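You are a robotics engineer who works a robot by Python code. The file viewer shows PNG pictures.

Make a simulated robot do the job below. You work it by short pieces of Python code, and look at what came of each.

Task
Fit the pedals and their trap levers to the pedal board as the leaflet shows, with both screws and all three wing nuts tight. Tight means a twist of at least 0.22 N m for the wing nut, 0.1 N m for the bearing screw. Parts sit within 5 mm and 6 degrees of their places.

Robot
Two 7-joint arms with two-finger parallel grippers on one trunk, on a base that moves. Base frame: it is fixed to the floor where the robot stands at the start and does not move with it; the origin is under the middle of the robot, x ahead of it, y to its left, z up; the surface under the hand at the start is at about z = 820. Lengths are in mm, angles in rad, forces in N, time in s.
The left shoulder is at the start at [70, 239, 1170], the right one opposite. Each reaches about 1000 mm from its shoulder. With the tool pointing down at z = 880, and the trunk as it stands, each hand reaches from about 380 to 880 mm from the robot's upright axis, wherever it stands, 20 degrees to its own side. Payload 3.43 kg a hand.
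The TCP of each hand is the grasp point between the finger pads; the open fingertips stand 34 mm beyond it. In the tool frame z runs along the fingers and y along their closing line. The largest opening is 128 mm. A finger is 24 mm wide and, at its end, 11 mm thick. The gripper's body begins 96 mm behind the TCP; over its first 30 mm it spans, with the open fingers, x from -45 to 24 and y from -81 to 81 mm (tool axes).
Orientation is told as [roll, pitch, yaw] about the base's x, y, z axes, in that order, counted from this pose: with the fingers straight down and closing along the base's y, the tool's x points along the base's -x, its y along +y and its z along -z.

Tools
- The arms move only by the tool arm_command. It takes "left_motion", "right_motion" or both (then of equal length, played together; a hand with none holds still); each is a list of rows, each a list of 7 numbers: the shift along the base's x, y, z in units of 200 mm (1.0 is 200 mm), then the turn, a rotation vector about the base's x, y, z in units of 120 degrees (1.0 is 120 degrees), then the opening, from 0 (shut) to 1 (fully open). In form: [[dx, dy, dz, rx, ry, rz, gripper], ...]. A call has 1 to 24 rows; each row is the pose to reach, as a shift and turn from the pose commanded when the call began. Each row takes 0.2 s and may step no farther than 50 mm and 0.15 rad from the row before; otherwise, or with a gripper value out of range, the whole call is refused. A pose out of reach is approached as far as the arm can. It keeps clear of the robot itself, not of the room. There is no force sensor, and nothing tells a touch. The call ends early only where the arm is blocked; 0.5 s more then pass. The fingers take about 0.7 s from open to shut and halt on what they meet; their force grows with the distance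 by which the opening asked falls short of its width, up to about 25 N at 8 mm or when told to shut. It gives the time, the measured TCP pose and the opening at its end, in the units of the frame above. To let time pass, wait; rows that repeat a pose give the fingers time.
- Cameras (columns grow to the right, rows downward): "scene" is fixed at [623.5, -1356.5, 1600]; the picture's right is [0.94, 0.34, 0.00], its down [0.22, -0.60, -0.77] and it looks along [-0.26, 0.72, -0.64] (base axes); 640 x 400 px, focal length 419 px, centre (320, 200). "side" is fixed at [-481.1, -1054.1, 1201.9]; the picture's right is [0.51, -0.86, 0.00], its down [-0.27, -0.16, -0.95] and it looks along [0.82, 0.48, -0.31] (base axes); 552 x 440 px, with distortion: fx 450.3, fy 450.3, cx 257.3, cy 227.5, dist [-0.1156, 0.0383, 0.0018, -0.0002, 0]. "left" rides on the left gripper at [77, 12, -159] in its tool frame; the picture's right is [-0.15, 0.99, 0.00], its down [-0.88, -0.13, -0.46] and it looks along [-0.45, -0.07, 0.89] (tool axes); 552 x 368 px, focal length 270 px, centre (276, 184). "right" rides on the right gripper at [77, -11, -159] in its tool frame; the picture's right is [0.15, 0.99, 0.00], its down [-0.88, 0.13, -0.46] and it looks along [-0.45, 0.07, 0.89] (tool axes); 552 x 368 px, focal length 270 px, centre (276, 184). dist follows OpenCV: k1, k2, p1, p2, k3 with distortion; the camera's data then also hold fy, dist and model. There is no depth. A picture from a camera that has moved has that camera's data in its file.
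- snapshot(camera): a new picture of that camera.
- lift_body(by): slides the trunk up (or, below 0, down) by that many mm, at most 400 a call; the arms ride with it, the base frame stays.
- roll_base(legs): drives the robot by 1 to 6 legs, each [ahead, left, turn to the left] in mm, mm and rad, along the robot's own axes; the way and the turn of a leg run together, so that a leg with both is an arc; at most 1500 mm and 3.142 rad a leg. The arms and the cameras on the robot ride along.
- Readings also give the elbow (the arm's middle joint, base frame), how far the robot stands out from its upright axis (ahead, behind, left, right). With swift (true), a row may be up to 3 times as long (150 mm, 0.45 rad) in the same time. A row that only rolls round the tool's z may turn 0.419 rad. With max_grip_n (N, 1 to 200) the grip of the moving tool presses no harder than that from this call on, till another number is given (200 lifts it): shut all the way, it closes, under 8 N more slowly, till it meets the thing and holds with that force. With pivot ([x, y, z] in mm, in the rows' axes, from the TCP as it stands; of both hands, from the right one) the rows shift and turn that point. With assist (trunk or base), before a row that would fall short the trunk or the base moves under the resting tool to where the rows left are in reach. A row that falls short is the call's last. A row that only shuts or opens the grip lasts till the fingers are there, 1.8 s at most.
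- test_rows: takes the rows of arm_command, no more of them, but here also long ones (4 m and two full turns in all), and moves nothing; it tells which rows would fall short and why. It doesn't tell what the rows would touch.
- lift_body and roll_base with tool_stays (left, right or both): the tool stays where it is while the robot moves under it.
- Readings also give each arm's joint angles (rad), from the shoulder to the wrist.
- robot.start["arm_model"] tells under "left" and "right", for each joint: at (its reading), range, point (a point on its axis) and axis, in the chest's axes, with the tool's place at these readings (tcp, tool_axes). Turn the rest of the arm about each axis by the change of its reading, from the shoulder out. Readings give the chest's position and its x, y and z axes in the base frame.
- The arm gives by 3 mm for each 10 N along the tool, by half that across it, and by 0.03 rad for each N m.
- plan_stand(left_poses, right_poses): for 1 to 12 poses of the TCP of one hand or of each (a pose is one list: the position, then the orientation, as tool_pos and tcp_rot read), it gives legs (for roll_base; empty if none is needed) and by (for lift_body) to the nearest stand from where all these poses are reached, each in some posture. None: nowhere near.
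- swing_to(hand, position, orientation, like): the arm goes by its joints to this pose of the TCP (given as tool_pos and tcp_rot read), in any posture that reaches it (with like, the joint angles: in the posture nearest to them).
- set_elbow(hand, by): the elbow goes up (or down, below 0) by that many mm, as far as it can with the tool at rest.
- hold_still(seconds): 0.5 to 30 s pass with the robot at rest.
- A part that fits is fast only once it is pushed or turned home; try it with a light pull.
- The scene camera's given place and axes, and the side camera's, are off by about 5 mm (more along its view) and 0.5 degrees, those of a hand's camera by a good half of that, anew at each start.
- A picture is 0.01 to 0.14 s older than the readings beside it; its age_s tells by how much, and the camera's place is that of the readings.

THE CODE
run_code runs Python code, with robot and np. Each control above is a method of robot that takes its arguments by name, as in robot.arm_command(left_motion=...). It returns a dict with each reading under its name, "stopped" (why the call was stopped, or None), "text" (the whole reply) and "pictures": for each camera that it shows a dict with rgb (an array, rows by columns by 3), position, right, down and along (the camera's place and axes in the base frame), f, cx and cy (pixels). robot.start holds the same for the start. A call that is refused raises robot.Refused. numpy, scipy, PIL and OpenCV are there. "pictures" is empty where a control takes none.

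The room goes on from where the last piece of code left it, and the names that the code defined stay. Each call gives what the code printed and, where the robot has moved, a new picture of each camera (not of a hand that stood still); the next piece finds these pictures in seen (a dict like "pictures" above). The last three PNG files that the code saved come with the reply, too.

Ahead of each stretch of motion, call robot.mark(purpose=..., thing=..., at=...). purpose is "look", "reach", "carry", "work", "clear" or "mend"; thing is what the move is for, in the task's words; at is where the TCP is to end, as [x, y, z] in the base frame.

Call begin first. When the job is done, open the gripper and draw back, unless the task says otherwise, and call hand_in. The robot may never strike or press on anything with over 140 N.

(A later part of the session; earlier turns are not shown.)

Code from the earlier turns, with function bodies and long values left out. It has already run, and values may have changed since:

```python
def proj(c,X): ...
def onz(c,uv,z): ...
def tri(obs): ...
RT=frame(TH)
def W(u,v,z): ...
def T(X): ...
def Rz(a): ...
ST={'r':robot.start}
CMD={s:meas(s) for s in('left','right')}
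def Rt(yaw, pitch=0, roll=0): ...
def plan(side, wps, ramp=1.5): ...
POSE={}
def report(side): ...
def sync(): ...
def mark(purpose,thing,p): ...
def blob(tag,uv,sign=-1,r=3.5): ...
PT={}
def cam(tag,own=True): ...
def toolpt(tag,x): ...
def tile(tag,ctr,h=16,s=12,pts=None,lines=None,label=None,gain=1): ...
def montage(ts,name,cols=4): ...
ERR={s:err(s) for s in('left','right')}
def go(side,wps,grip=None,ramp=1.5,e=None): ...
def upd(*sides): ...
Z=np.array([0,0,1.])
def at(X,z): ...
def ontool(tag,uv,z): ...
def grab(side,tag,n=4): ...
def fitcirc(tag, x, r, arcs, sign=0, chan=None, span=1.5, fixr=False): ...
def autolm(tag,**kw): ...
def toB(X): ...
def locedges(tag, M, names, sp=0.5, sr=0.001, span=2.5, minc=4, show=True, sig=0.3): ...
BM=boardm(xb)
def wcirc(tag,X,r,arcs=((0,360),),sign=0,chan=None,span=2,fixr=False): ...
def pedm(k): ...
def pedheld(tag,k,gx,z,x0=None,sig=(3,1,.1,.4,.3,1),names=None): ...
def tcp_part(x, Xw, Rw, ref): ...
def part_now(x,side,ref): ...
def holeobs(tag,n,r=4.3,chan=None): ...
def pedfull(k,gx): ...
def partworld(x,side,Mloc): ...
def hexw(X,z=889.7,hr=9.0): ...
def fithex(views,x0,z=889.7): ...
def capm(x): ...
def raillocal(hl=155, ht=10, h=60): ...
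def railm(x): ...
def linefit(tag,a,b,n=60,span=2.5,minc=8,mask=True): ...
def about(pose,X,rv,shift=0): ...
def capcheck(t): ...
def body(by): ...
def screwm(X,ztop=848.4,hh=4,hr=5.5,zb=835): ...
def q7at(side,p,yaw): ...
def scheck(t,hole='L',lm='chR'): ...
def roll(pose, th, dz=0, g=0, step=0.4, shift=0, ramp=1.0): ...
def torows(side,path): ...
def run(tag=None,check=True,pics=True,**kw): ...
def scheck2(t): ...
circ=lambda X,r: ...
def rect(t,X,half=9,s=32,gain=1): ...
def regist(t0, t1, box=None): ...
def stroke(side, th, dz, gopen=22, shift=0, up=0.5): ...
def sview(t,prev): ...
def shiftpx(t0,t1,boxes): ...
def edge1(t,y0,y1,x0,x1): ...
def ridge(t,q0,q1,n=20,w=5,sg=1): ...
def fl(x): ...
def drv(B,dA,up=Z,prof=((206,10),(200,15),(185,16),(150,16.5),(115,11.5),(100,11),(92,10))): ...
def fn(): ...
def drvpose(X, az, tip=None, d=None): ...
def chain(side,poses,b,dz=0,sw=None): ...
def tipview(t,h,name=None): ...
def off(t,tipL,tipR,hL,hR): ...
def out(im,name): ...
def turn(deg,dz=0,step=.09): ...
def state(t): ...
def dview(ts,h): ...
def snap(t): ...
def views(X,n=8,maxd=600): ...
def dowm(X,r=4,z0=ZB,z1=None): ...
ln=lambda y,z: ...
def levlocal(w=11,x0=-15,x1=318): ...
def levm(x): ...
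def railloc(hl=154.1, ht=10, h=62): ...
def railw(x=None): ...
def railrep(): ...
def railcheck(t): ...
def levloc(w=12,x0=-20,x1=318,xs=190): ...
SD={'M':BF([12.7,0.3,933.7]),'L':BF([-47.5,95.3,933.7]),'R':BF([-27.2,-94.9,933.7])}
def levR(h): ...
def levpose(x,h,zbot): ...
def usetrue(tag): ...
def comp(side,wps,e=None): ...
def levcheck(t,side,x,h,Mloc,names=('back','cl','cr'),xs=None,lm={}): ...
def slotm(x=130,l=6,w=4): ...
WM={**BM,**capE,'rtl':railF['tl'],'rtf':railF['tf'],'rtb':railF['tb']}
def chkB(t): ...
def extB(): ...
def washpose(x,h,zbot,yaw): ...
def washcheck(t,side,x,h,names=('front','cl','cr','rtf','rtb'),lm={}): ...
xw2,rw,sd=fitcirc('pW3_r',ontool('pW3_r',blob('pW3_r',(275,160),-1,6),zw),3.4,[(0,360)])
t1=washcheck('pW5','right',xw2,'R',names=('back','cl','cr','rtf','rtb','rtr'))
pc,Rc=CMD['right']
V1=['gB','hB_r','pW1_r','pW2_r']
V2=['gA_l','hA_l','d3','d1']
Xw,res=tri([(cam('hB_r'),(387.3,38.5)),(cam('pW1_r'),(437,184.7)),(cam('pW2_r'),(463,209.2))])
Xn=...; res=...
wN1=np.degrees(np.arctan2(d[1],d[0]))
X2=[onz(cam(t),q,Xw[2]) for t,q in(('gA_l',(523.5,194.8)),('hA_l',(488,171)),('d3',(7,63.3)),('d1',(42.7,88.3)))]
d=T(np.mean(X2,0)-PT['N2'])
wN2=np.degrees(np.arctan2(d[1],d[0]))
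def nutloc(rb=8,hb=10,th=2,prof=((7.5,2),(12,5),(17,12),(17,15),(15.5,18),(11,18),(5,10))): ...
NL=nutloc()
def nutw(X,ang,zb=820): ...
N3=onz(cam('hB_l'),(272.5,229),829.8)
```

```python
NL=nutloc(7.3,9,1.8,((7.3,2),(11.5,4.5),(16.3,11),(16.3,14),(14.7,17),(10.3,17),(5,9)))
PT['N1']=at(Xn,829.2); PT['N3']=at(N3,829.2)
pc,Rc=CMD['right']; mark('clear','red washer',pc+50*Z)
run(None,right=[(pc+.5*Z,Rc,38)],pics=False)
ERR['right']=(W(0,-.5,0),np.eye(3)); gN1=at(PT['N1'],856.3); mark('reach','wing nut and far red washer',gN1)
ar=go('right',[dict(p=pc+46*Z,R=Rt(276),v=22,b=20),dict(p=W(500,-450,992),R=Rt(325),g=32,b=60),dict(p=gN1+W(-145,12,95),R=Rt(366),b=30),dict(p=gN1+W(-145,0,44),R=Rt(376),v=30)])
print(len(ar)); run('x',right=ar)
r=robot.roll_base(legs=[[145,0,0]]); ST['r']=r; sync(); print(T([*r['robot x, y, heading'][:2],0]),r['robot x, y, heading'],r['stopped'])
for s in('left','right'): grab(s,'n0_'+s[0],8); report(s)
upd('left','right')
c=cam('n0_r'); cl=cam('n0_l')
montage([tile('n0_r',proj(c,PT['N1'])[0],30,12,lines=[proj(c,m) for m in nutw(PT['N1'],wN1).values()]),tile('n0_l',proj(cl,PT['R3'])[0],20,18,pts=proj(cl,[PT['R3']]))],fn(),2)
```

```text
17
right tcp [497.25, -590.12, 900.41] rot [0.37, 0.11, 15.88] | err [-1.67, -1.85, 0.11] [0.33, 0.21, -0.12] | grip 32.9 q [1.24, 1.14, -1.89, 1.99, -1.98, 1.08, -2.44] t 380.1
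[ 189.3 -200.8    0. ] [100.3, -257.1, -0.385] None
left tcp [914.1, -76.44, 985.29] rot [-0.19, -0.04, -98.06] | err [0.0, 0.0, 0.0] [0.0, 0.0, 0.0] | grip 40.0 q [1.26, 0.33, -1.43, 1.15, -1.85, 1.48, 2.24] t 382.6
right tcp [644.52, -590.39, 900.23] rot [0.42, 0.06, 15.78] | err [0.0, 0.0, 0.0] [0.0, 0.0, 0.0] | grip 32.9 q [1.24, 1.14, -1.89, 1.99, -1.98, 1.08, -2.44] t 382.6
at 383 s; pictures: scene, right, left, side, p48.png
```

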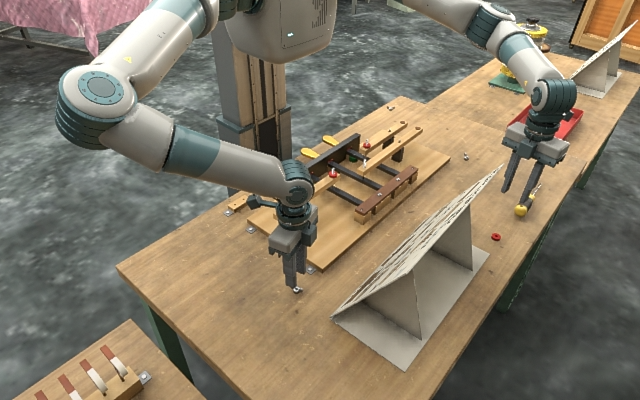

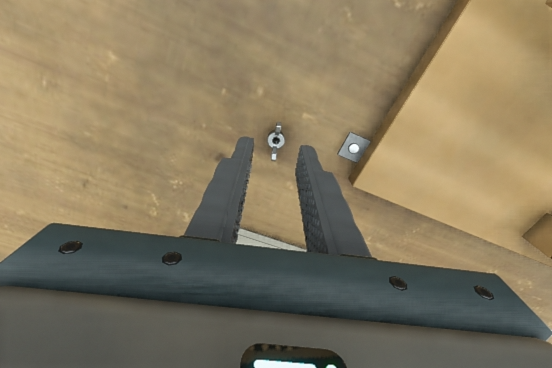

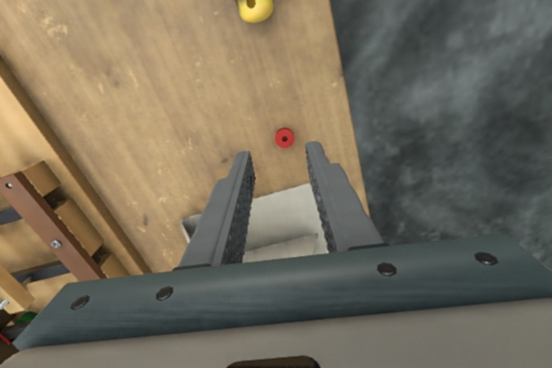

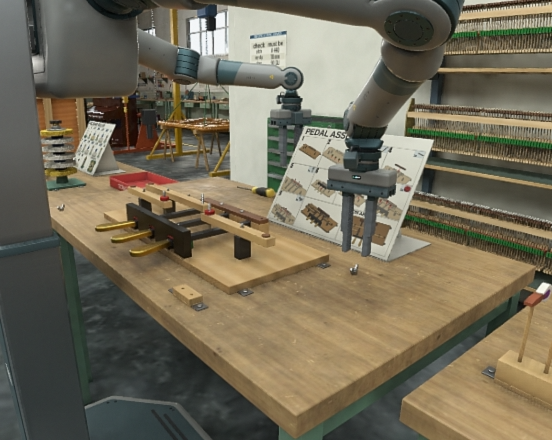

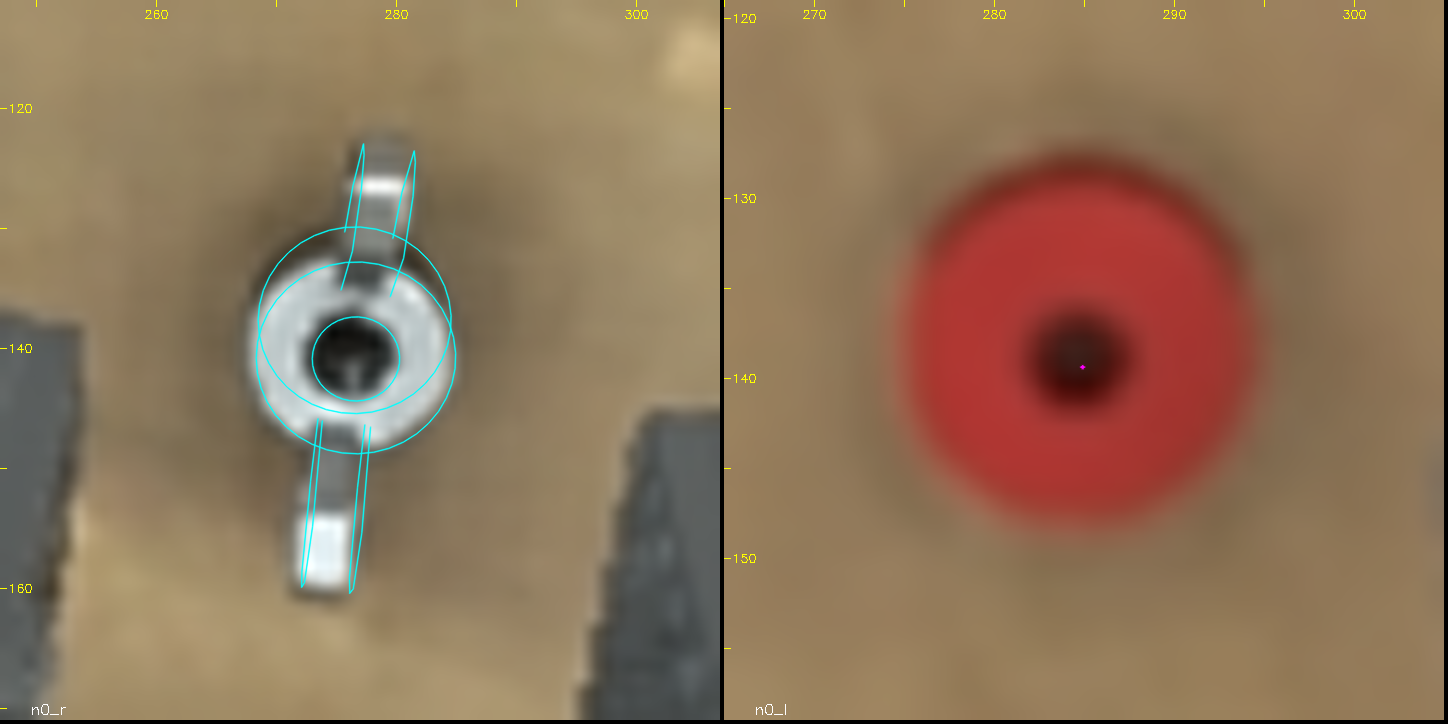

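```python
Xw=onz(cam('n0_l'),(284.7,139.0),828); Xn1,rn=wcirc('n0_r',onz(cam('n0_r'),(276.1,140.7),829.2),3.2); print(T(Xw),T(Xn1),rn)
al=go('left',[dict(p=at(Xw,905),R=Rt(264),v=30,b=25),dict(p=at(Xw,857),v=14)],e=(W(0,-.5,-.5),np.eye(3))); al+=[al[-1]]
ar=go('right',[dict(p=at(Xn1,856.5),R=Rt(376),g=30,v=10)])
run('n1',left=al,right=ar); upd('left','right')
ql=blob('n1_l',(279.5,164),-1,6); qr=blob('n1_r',(275,160),-1,6); ol=ontool('n1_l',ql,POSE['left'][0][2]-828); orr=ontool('n1_r',qr,POSE['right'][0][2]-829.2); print(ol,orr)
montage([tile('n1_l',(279,161),40,8),tile('n1_r',(275,159),40,8)],fn(),2)
```

```text
[914.7 -99.1 828. ] [ 643.9 -589.3  829.2] 3.2633356355316407
left tcp [914.98, -99.27, 857.09] rot [-0.02, 0.04, -96.19] | err [0.31, -0.62, -0.41] [0.04, 0.02, -0.19] | grip 40.0 q [1.12, 0.18, -1.47, 0.85, -1.92, 1.29, 2.16] t 385.2
right tcp [644.65, -588.1, 857.56] rot [0.15, -0.1, 15.74] | err [0.76, 1.21, 1.06] [0.17, -0.05, -0.26] | grip 31.2 q [1.17, 1.09, -1.9, 1.91, -2.04, 1.01, -2.42] t 385.2
[-0.8 -0.  29.1] [ 0.5 -0.5 28.4]
at 385 s; pictures: scene, right, left, side, p49.png
```

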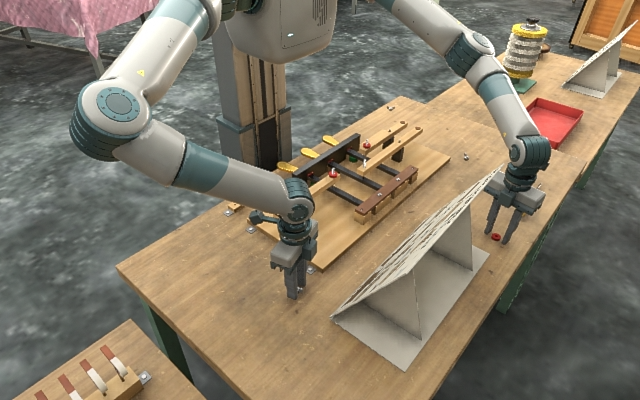

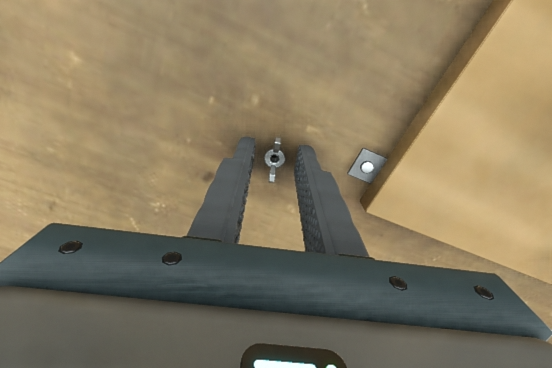

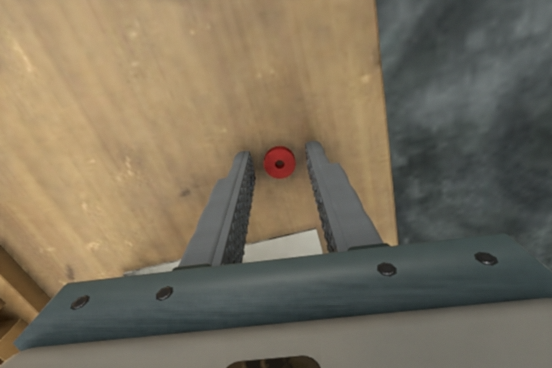

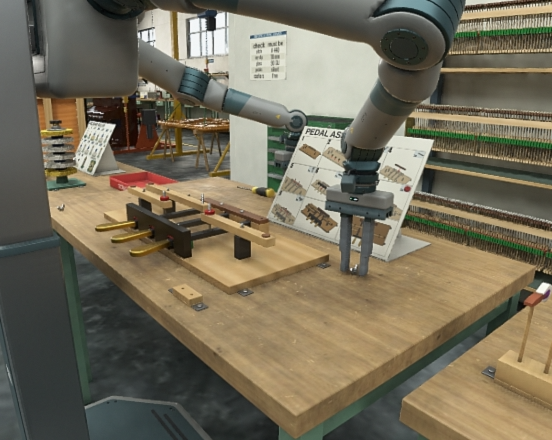

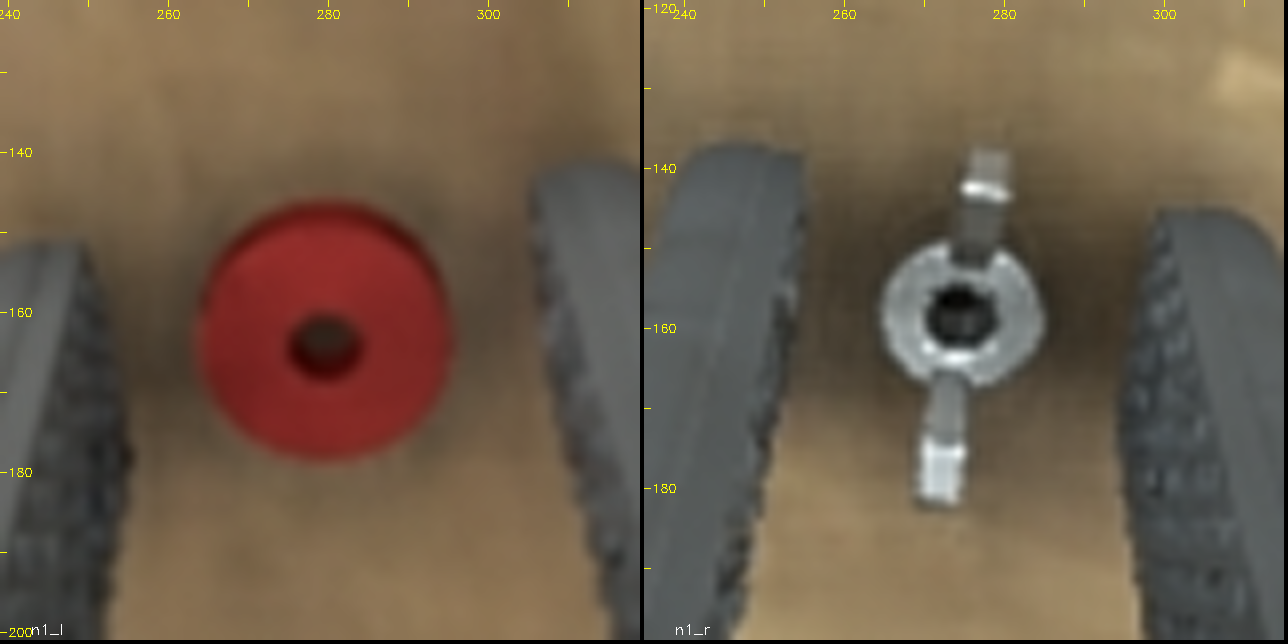

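```python
(pl,Rl),(pr_,Rr_)=CMD['left'],CMD['right']
pl=pl+Rl@[ol[0],ol[1],.7]; pr_=pr_+Rr_@[orr[0],orr[1],1.2]
run('n2',left=[(pl,Rl,36),(pl,Rl,0),(pl,Rl,0)],right=[(pr_,Rr_,27),(pr_,Rr_,0),(pr_,Rr_,0)],max_grip_n=12); upd('left','right')
zw=POSE['left'][0][2]-828; xw3,rw,sd=fitcirc('n2_l',ontool('n2_l',blob('n2_l',(279.5,164),-1,6),zw),3.4,[(0,360)]); print(xw3,rw,sd)
zn=POSE['right'][0][2]-829.2; xn1,rw,sd=fitcirc('n2_r',ontool('n2_r',blob('n2_r',(275,160),-1,6),zn),3.2,[(0,360)]); print(xn1,rw,sd)
assert 22.5<ST['r']['left_grip_width']<24.5 and 13<ST['r']['right_grip_width']<16.5
mark('carry','red washer',washpose(xw3,'M',908.5,200)[0])
al=go('left',[dict(p=POSE['left'][0]+40*Z,v=18,b=20),dict(p=W(890,-65,995),R=Rt(245),v=40)])
ar=go('right',[dict(p=POSE['right'][0]+40*Z,v=18,b=20),dict(p=W(650,-540,990),R=Rt(400),v=40)])
run('n3',left=al,right=ar)
r=robot.roll_base(legs=[[-130,0,0]]); ST['r']=r; sync(); print(T([*r['robot x, y, heading'][:2],0]),r['robot x, y, heading'],r['stopped'])
for s in('left','right'): grab(s,'n4_'+s[0],8); report(s)
upd('left','right')
montage([tile('n2_l',(279,161),30,10),tile('n2_r',(275,159),30,10),tile('n4_l',(279,161),30,10),tile('n4_r',(275,159),30,10)],fn(),2)
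```

```text
left tcp [914.51, -98.93, 856.96] rot [-0.1, -0.01, -96.24] | err [-0.04, 0.5, 0.16] [-0.0, 0.1, -0.24] | grip 23.1 q [1.12, 0.18, -1.47, 0.85, -1.92, 1.28, 2.16] t 386.7
right tcp [643.77, -589.21, 855.87] rot [0.06, -0.11, 15.72] | err [0.18, 0.73, 0.57] [0.08, -0.09, -0.28] | grip 14.2 q [1.16, 1.09, -1.9, 1.91, -2.05, 1.01, -2.42] t 386.7
[-1.1  0.2 29. ] 3.514980437838176 0.13
[-0.1  0.1 26.7] 3.337543952894501 0.19
left tcp [888.7, -64.21, 994.92] rot [-0.05, 0.22, -114.91] | err [-1.34, 1.29, 0.08] [0.21, 0.05, -0.15] | grip 23.0 q [1.27, 0.4, -1.45, 1.3, -1.84, 1.5, 2.03] t 388.7
right tcp [650.05, -541.49, 990.59] rot [-0.19, 0.39, 40.25] | err [0.23, -0.76, 1.15] [-0.32, 0.08, -0.04] | grip 14.2 q [1.42, 1.1, -1.86, 2.15, -1.88, 1.26, -2.74] t 388.7
[  59.8 -196.1    0. ] [-18.0, -204.2, -0.385] None
left tcp [761.78, -63.92, 993.43] rot [-0.03, -0.12, -114.77] | err [0.0, 0.0, 0.0] [0.0, 0.0, 0.0] | grip 23.0 q [1.27, 0.4, -1.45, 1.3, -1.84, 1.49, 2.03] t 390.8
right tcp [521.99, -539.67, 989.01] rot [-0.06, 0.38, 40.25] | err [0.0, 0.0, 0.0] [0.0, 0.0, 0.0] | grip 14.2 q [1.42, 1.1, -1.86, 2.15, -1.88, 1.26, -2.74] t 390.8
at 391 s; pictures: scene, right, left, side, p50.png
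```

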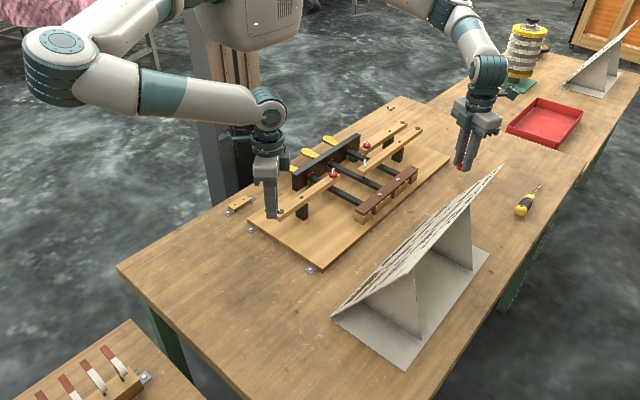

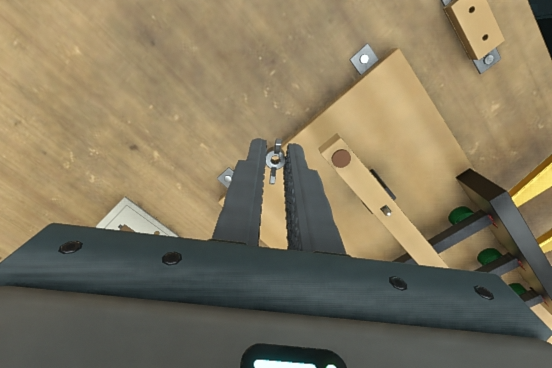

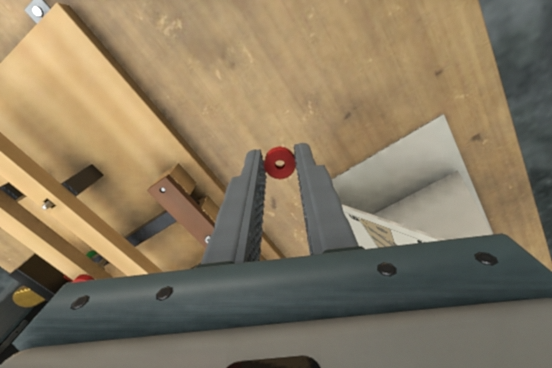

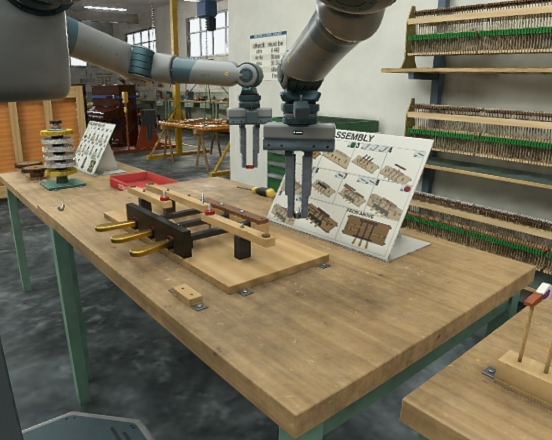

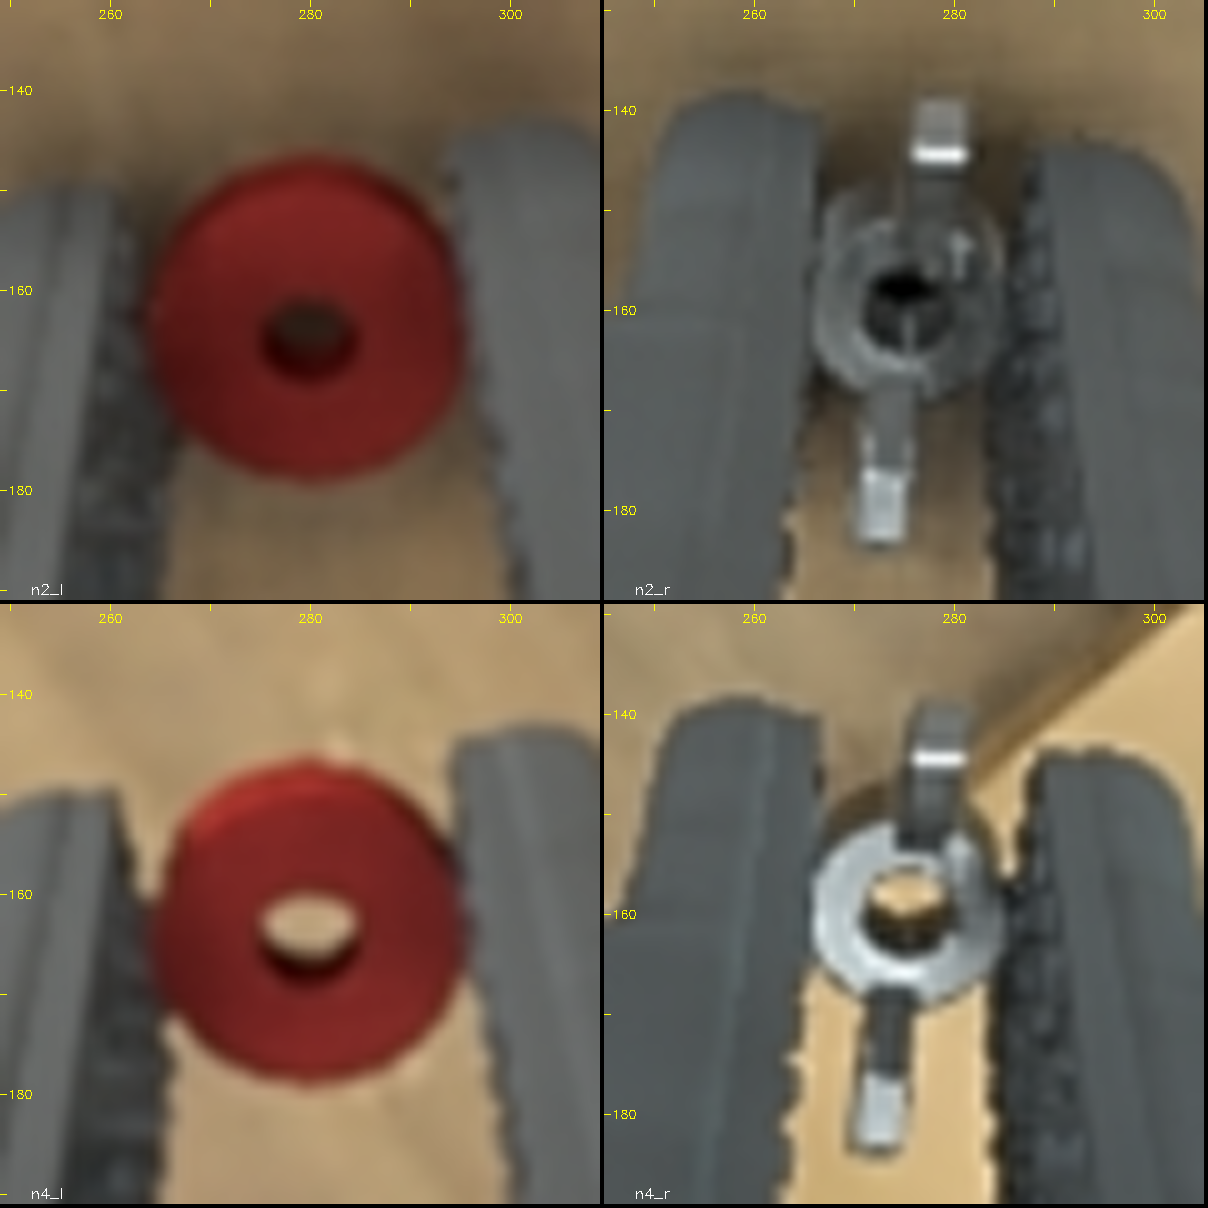

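```python
pT,RT_=washpose(xw3,'M',936.6,185)
a=go('left',[dict(p=pT+W(18,10,15),R=RT_,b=15),dict(p=pT,v=9)],e=(W(1,-1,.5),np.eye(3))); a+=[a[-1]]
run('pW7',left=a); upd('left')
c=cam('pW7'); PT['stL']=SD['L']; PT['stR']=SD['R']
t1=washcheck('pW7','left',xw3,'M',names=('front','cl','cr','rtf','rtb'))
c=cam('pW7'); ts=[tile('pW7',proj(c,X)[0],10,18,pts=proj(c,[X]),lines=[proj(c,circ(X,r))]) for X,r in((PT['sR'],5.2),(PT['sL'],5.2),(SD['L'],2.2),(SD['R'],2.2))]
montage([t1,np.vstack([np.hstack(ts[:2]),np.hstack(ts[2:])])],fn(),2)
```

```text
left tcp [522.69, -178.02, 973.76] rot [0.14, 0.15, -174.97] | err [-1.47, 0.23, 0.7] [-0.13, -0.16, 0.03] | grip 23.0 q [1.21, 0.36, -1.64, 2.0, -1.97, 1.53, 1.74] t 393.5
pW7 dp [-0.04, -0.5, -0.46] [-0.01, 0.01, 0.02] front(38)-0.14 cl(85)0.24 cr(54)-0.15 {}
bottom [11.02, 1.49, 936.98] off [-1.68, 1.19] err [-0.8  0.2  0.9]
at 394 s; pictures: scene, left, side, p51.png
```

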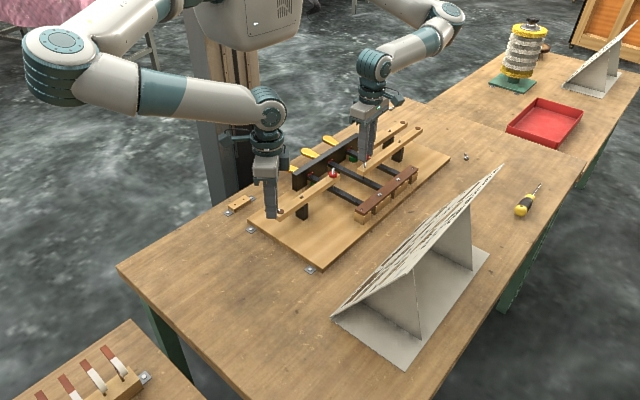

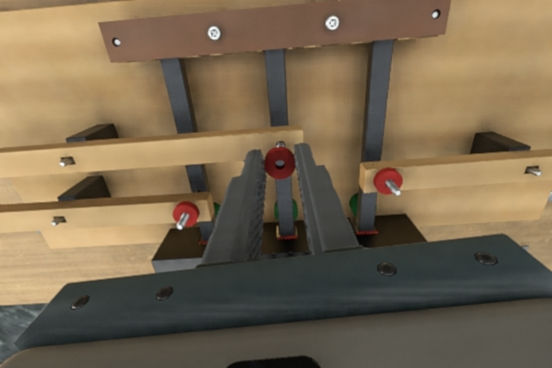

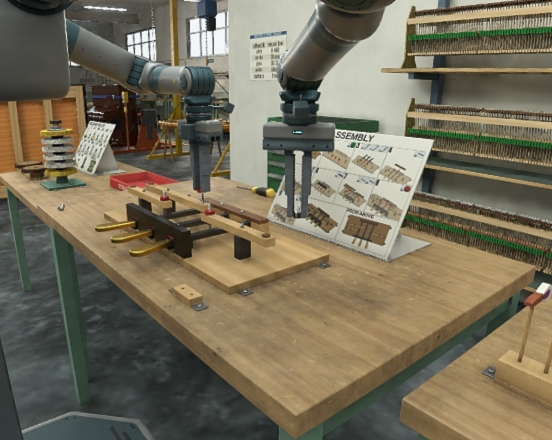

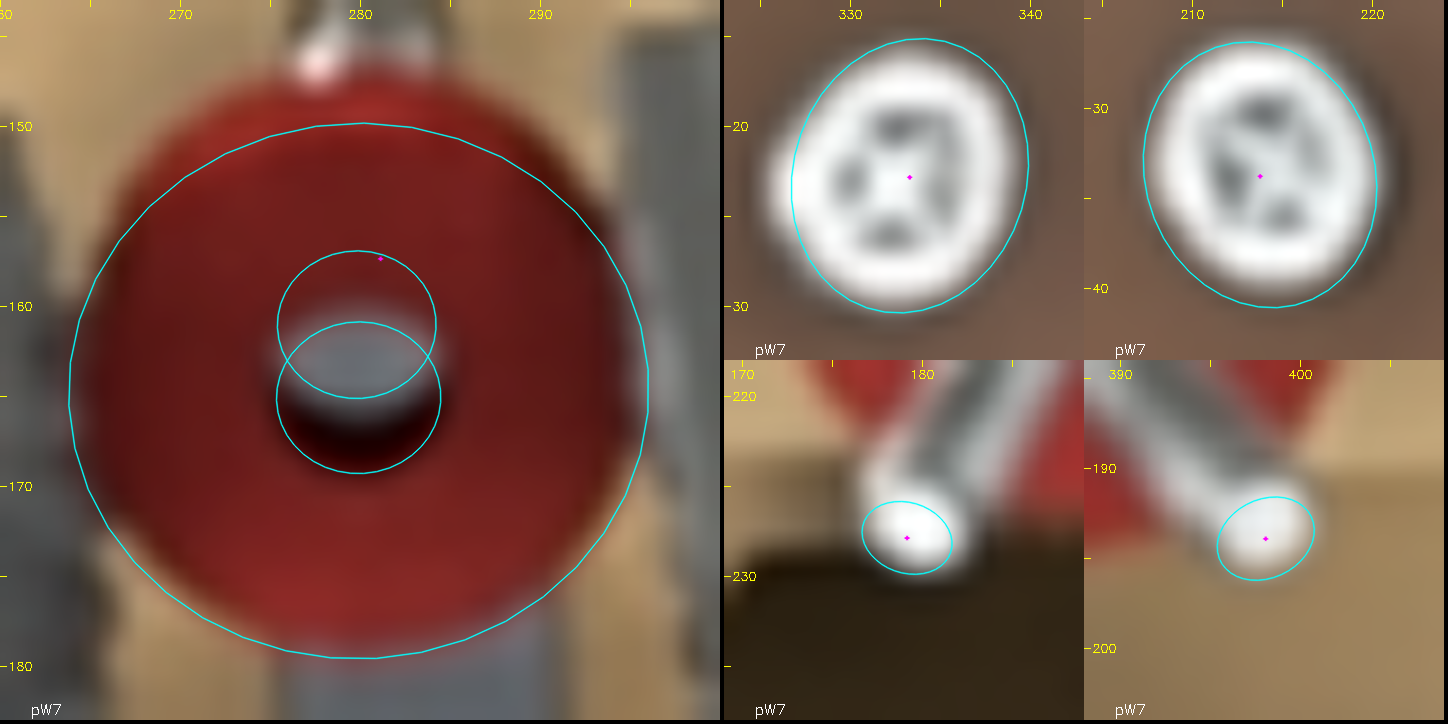

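```python
pc,Rc=CMD['left']; d=W(1.9,-.95,0)
run('pW8',left=plan('left',[dict(p=pc+d-1.8*Z,v=2)],1.0)); upd('left')
t1=washcheck('pW8','left',xw3,'M',names=('front','cl','cr')); montage([t1],fn(),1)
```

```text
left tcp [524.72, -178.79, 973.45] rot [0.08, 0.16, -174.93] | err [-1.34, 0.41, 2.19] [-0.07, -0.16, 0.07] | grip 23.0 q [1.2, 0.36, -1.64, 1.99, -1.97, 1.53, 1.74] t 394.5
pW8 dp [0.01, -0.07, 0.8] [-0.0, -0.01, -0.01] front(33)0.04 cl(83)-0.00 cr(59)-0.22 {}
bottom [12.07, 0.7, 935.74] off [-0.63, 0.4] err [-1.6  0.4  1.4]
at 394 s; pictures: scene, side, p52.png
```

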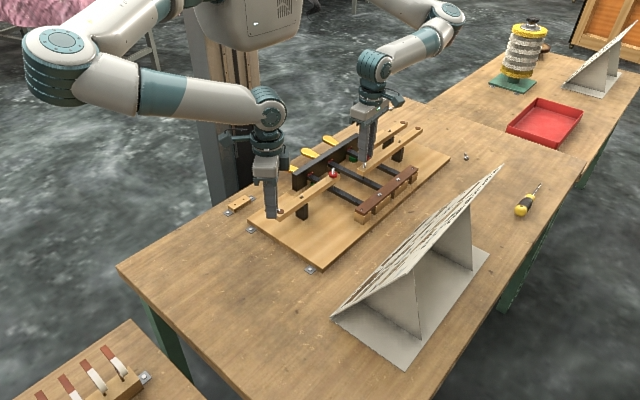

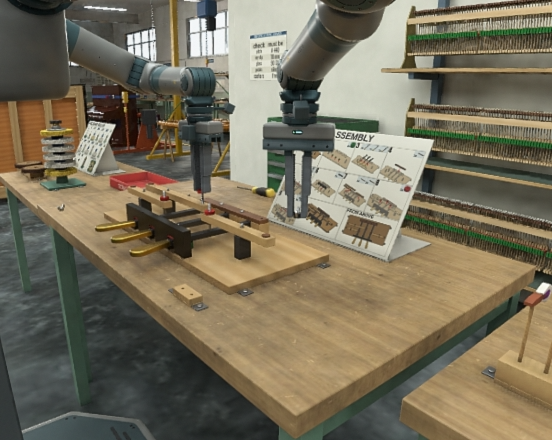

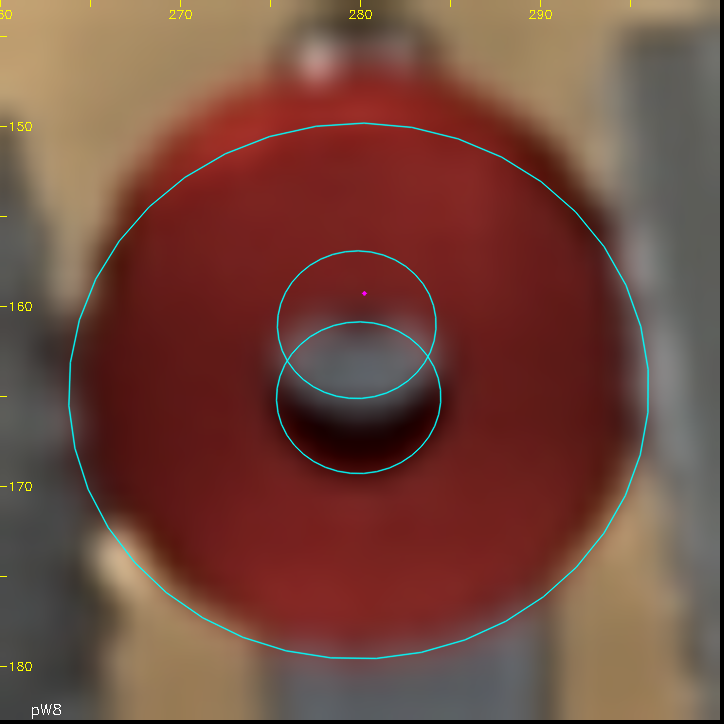

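```python
import inspect
p,R=CMD['left']
d=W(0.6,-0.2,0)-W(0,0,0)
mark('carry','washer',p+d-28*Z)
run('wM2',left=plan('left',[dict(p=p+d-1*Z,v=6,b=1),dict(p=p+d-11*Z,v=4)]))
t1=washcheck('wM2','left',xw3,'M',names=('front','cl','cr'))
montage([t1],fn(),1)
```

```text
left tcp [526.04, -178.97, 962.15] rot [-0.01, -0.03, -175.0] | err [-0.62, 0.43, 1.89] [0.01, 0.03, 0.0] | grip 23.0 q [1.19, 0.36, -1.65, 1.97, -1.99, 1.52, 1.72] t 395.7
wM2 dp [0.03, 0.14, 0.74] [0.01, -0.01, -0.03] front(31)0.08 cl(86)-0.06 cr(57)-0.17 {}
bottom [13.06, 0.55, 924.6] off [0.36, 0.25] err [-1.1  0.4  1.3]
at 396 s; pictures: scene, left, side, p53.png
```

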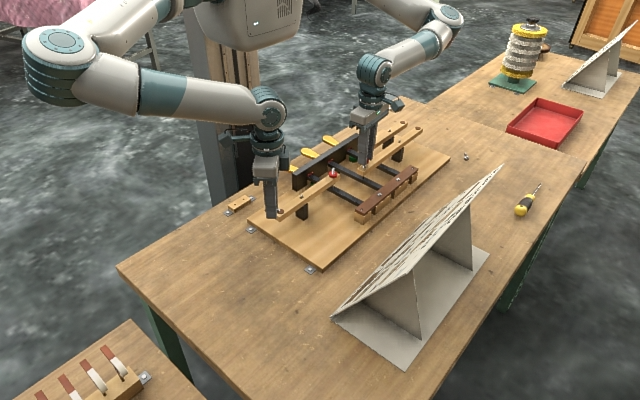

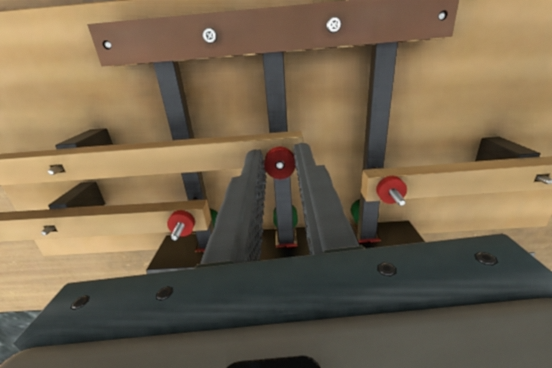

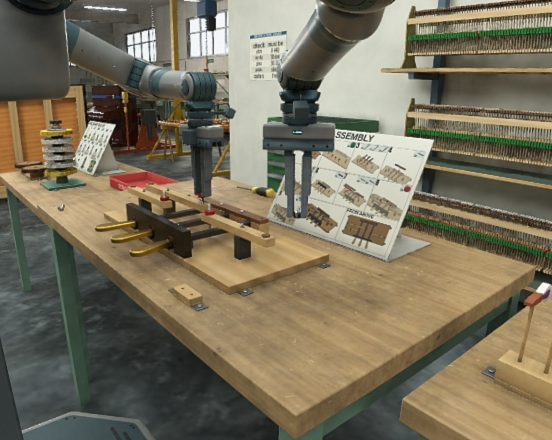

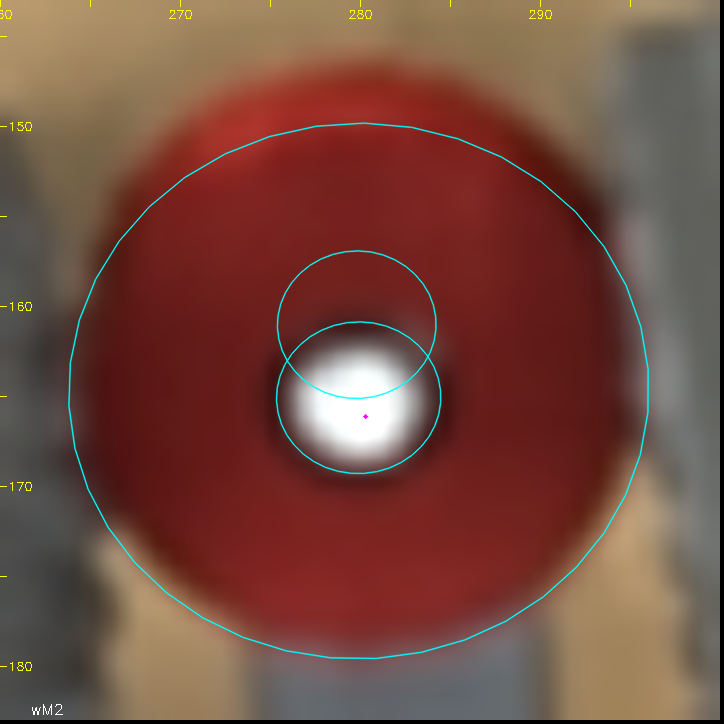

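```python
p,R=CMD['left']
a=plan('left',[dict(p=p-16.3*Z,v=8)]); a.append((a[-1][0],a[-1][1],38))
run('wM3',left=a)
print(NL)
```

```text
left tcp [525.35, -178.41, 944.69] rot [-0.05, -0.02, -174.91] | err [-1.31, 0.99, 0.74] [0.05, 0.03, 0.09] | grip 38.4 q [1.16, 0.35, -1.66, 1.95, -2.01, 1.5, 1.71] t 396.9
{'top': array([[ 7.3,  0. ,  9. ],
       [ 7.2,  1.2,  9. ],
       [ 6.9,  2.3,  9. ],
       [ 6.5,  3.4,  9. ],
       [ 5.8,  4.4,  9. ],
       [ 5.1,  5.3,  9. ],
       [ 4.1,  6. ,  9. ],
       [ 3.1,  6.6,  9. ],
       [ 2. ,  7. ,  9. ],
       [ 0.9,  7.2,  9. ],
       [-0.3,  7.3,  9. ],
       [-1.5,  7.2,  9. ],
       [-2.6,  6.8,  9. ],
       [-3.6,  6.3,  9. ],
       [-4.6,  5.7,  9. ],
       [-5.5,  4.8,  9. ],
       [-6.2,  3.9,  9. ],
       [-6.7,  2.9,  9. ],
       [-7.1,  1.7,  9. ],
       [-7.3,  0.6,  9. ],
       [-7.3, -0.6,  9. ],
       [-7.1, -1.7,  9. ],
       [-6.7, -2.9,  9. ],
       [-6.2, -3.9,  9. ],
       [-5.5, -4.8,  9. ],
       [-4.6, -5.7,  9. ],
       [-3.7, -6.3,  9. ],
       [-2.6, -6.8,  9. ],
       [-1.5, -7.2,  9. ],
       [-0.3, -7.3,  9. ],
       [ 0.9, -7.2,  9. ],
       [ 2. , -7. ,  9. ],
       [ 3.1, -6.6,  9. ],
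       [ 4.1, -6. ,  9. ],
       [ 5.1, -5.3,  9. ],
       [ 5.8, -4.4,  9. ],
       [ 6.5, -3.4,  9. ],
       [ 6.9, -2.3,  9. ],
       [ 7.2, -1.2,  9. ],
       [ 7.3, -0. ,  9. ]]), 'bot': array([[ 7.3,  0. ,  0. ],
       [ 7.2,  1.2,  0. ],
       [ 6.9,  2.3,  0. ],
       [ 6.5,  3.4,  0. ],
       [ 5.8,  4.4,  0. ],
       [ 5.1,  5.3,  0. ],
       [ 4.1,  6. ,  0. ],
       [ 3.1,  6.6,  0. ],
       [ 2. ,  7. ,  0. ],
       [ 0.9,  7.2,  0. ],
       [-0.3,  7.3,  0. ],
       [-1.5,  7.2,  0. ],
       [-2.6,  6.8,  0. ],
       [-3.6,  6.3,  0. ],
       [-4.6,  5.7,  0. ],
       [-5.5,  4.8,  0. ],
       [-6.2,  3.9,  0. ],
       [-6.7,  2.9,  0. ],
       [-7.1,  1.7,  0. ],
       [-7.3,  0.6,  0. ],
       [-7.3, -0.6,  0. ],
       [-7.1, -1.7,  0. ],
       [-6.7, -2.9,  0. ],
       [-6.2, -3.9,  0. ],
       [-5.5, -4.8,  0. ],
       [-4.6, -5.7,  0. ],
       [-3.7, -6.3,  0. ],
       [-2.6, -6.8,  0. ],
       [-1.5, -7.2,  0. ],
       [-0.3, -7.3,  0. ],
       [ 0.9, -7.2,  0. ],
       [ 2. , -7. ,  0. ],
       [ 3.1, -6.6,  0. ],
       [ 4.1, -6. ,  0. ],
       [ 5.1, -5.3,  0. ],
       [ 5.8, -4.4,  0. ],
       [ 6.5, -3.4,  0. ],
       [ 6.9, -2.3,  0. ],
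       [ 7.2, -1.2,  0. ],
       [ 7.3, -0. ,  0. ]]), 'hole': array([[ 3.2,  0. ,  9. ],
       [ 3.2,  0.5,  9. ],
       [ 3. ,  1. ,  9. ],
       [ 2.8,  1.5,  9. ],
       [ 2.6,  1.9,  9. ],
       [ 2.2,  2.3,  9. ],
       [ 1.8,  2.6,  9. ],
       [ 1.4,  2.9,  9. ],
       [ 0.9,  3.1,  9. ],
       [ 0.4,  3.2,  9. ],
       [-0.1,  3.2,  9. ],
       [-0.6,  3.1,  9. ],
       [-1.1,  3. ,  9. ],
       [-1.6,  2.8,  9. ],
       [-2. ,  2.5,  9. ],
       [-2.4,  2.1,  9. ],
       [-2.7,  1.7,  9. ],
       [-2.9,  1.3,  9. ],
       [-3.1,  0.8,  9. ],
       [-3.2,  0.3,  9. ],
       [-3.2, -0.3,  9. ],
       [-3.1, -0.8,  9. ],
       [-2.9, -1.3,  9. ],
       [-2.7, -1.7,  9. ],
       [-2.4, -2.1,  9. ],
       [-2. , -2.5,  9. ],
       [-1.6, -2.8,  9. ],
       [-1.1, -3. ,  9. ],
       [-0.6, -3.1,  9. ],
       [-0.1, -3.2,  9. ],
       [ 0.4, -3.2,  9. ],
       [ 0.9, -3.1,  9. ],
       [ 1.4, -2.9,  9. ],
       [ 1.8, -2.6,  9. ],
       [ 2.2, -2.3,  9. ],
       [ 2.6, -1.9,  9. ],
       [ 2.8, -1.5,  9. ],
       [ 3. , -1. ,  9. ],
       [ 3.2, -0.5,  9. ],
       [ 3.2, -0. ,  9. ]]), 'w11': array([[ 7.3,  1.8,  2. ],
       [11.5,  1.8,  4.5],
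       [16.3,  1.8, 11. ],
       [16.3,  1.8, 14. ],
       [14.7,  1.8, 17. ],
       [10.3,  1.8, 17. ],
       [ 5. ,  1.8,  9. ]]), 'w1-1': array([[ 7.3, -1.8,  2. ],
       [11.5, -1.8,  4.5],
       [16.3, -1.8, 11. ],
       [16.3, -1.8, 14. ],
       [14.7, -1.8, 17. ],
       [10.3, -1.8, 17. ],
       [ 5. , -1.8,  9. ]]), 'w-11': array([[ -7.3,   1.8,   2. ],
       [-11.5,   1.8,   4.5],
       [-16.3,   1.8,  11. ],
       [-16.3,   1.8,  14. ],
       [-14.7,   1.8,  17. ],
       [-10.3,   1.8,  17. ],
       [ -5. ,   1.8,   9. ]]), 'w-1-1': array([[ -7.3,  -1.8,   2. ],
       [-11.5,  -1.8,   4.5],
       [-16.3,  -1.8,  11. ],
       [-16.3,  -1.8,  14. ],
       [-14.7,  -1.8,  17. ],
       [-10.3,  -1.8,  17. ],
       [ -5. ,  -1.8,   9. ]])}
at 397 s; pictures: scene, left, side
```

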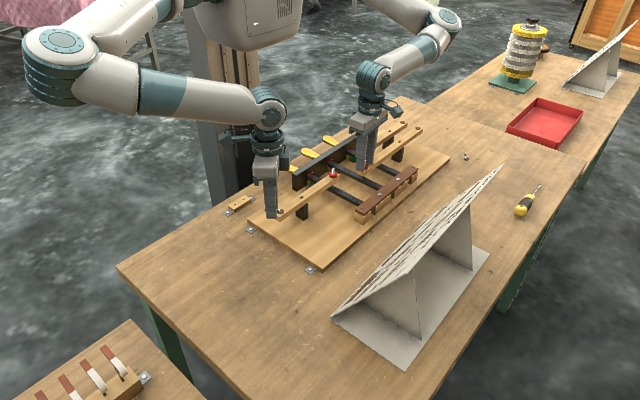

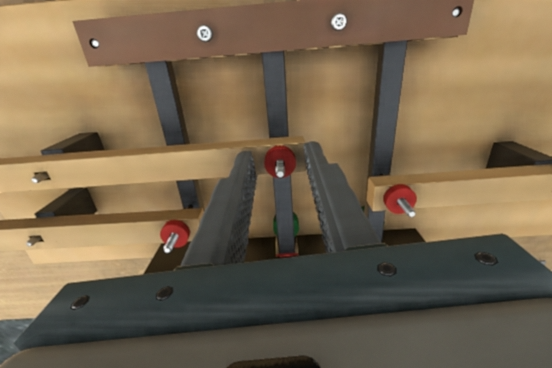

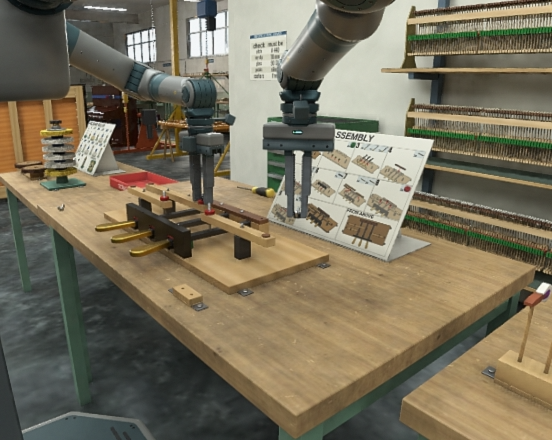

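```python
def nutpose(x,h,zbot,yaw): R=Rt(yaw); return at(SD[h],zbot)-R@(x+[0,0,9]),R
pr,Rr=nutpose(xn1,'R',937.0,438)
print(q7at('right',pr,438), T(pr))
upd('left')
p,R=CMD['left']
pn=at(PT['N2'],900)
mark('reach','wing nut',pn)
L=go('left',[dict(p=POSE['left'][0]+52*Z,b=18,v=30),dict(p=at(pn,985)+(W(-30,-60,0)-W(0,0,0)),R=Rt(142),g=30,b=60),dict(p=pn,R=Rt(138))])
Rg=[(CMD['right'][0],CMD['right'][1],0)]*3+go('right',[dict(p=pr+12*Z+(W(0,-15,0)-W(0,0,0)),R=Rr,b=15),dict(p=pr,v=10)])
print(len(L),len(Rg))
try: run('x',left=L,right=Rg,check='only')
except RuntimeError as e: print(e)
```

```text
(array([ 1.5,  0.4, -2. ,  2.2, -1.9,  1.2, -2.7]), np.float64(1.8872867713071174e-10)) [ 485.7 -275.2  972.7]
13 12
not run (13 rows): every row is in reach
at 397 s; pictures: scene, side
```

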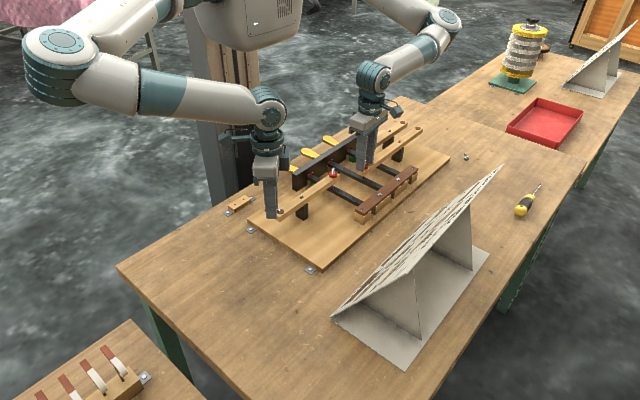

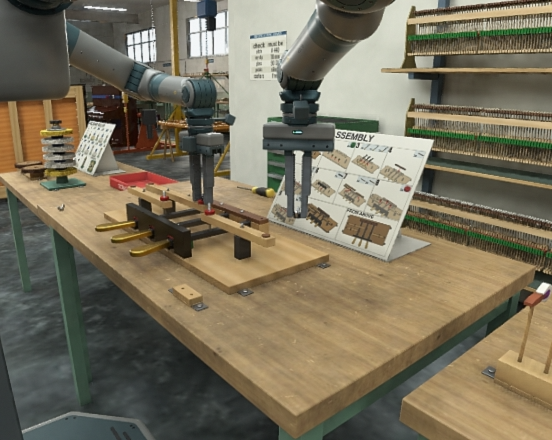

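```python
pr,Rr=nutpose(xn1,'R',937.0,443)
Rg=[(CMD['right'][0],CMD['right'][1],0)]*3+go('right',[dict(p=pr+12*Z+(W(0,-15,0)-W(0,0,0)),R=Rr,b=15),dict(p=pr,v=10)])
run('n1h',left=L,right=Rg)
def nutcheck(t,side,x,h,names=('front','cl','cr','rtf','rtb'),lm={}):
    grab(side,t,8); autolm(t,**lm); locedges(t,WM,list(names),minc=3)
    p,R=POSE[side]; b=p+R@(x+[0,0,9]); print('bottom',np.round(toB(b),2).tolist(),'off',np.round(toB(b)[:2]-toB(SD[h])[:2],2).tolist(),'err',T(ERR[side][0]))
    c0=cam(t,False); ring=lambda z,r:proj(c0,toolpt(t,np.array(circ(x+[0,0,z],r))))
    return tile(t,ring(4,1).mean(0),30,12,lines=[ring(0,3.25),ring(9,3.25),ring(0,7.3)],pts=proj(cam(t),[SD[h]]),gain=1.2)
t1=nutcheck('n1h_r','right',xn1,'R',names=('front','back','left','right','cl','cr','rtf','rtb'))
montage([t1],fn(),1)
```

```text
left tcp [678.66, 199.06, 900.97] rot [0.17, -0.22, 138.1] | err [-1.15, 0.4, 1.7] [0.06, 0.3, 0.19] | grip 30.3 q [1.22, 0.89, -1.69, 1.46, -1.76, 1.17, -0.1] t 400.9
right tcp [484.83, -275.84, 972.46] rot [-0.13, -0.04, 82.65] | err [-0.92, -0.65, -0.2] [0.03, -0.13, -0.35] | grip 14.2 q [1.36, 0.47, -1.87, 2.17, -1.96, 1.36, -2.81] t 400.9
n1h_r dp [-1.06, -0.02, 0.02] [-0.0, 0.05, -0.07] front(43)0.49 back(12)-0.16 cl(48)0.02 cr(46)0.10 rtf(54)-0.68 rtb(44)0.79 {}
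bottom [-26.53, -95.33, 936.76] off [0.37, -0.63] err [ 0.3 -0.6 -0.2]
at 401 s; pictures: scene, right, left, side, p54.png
```

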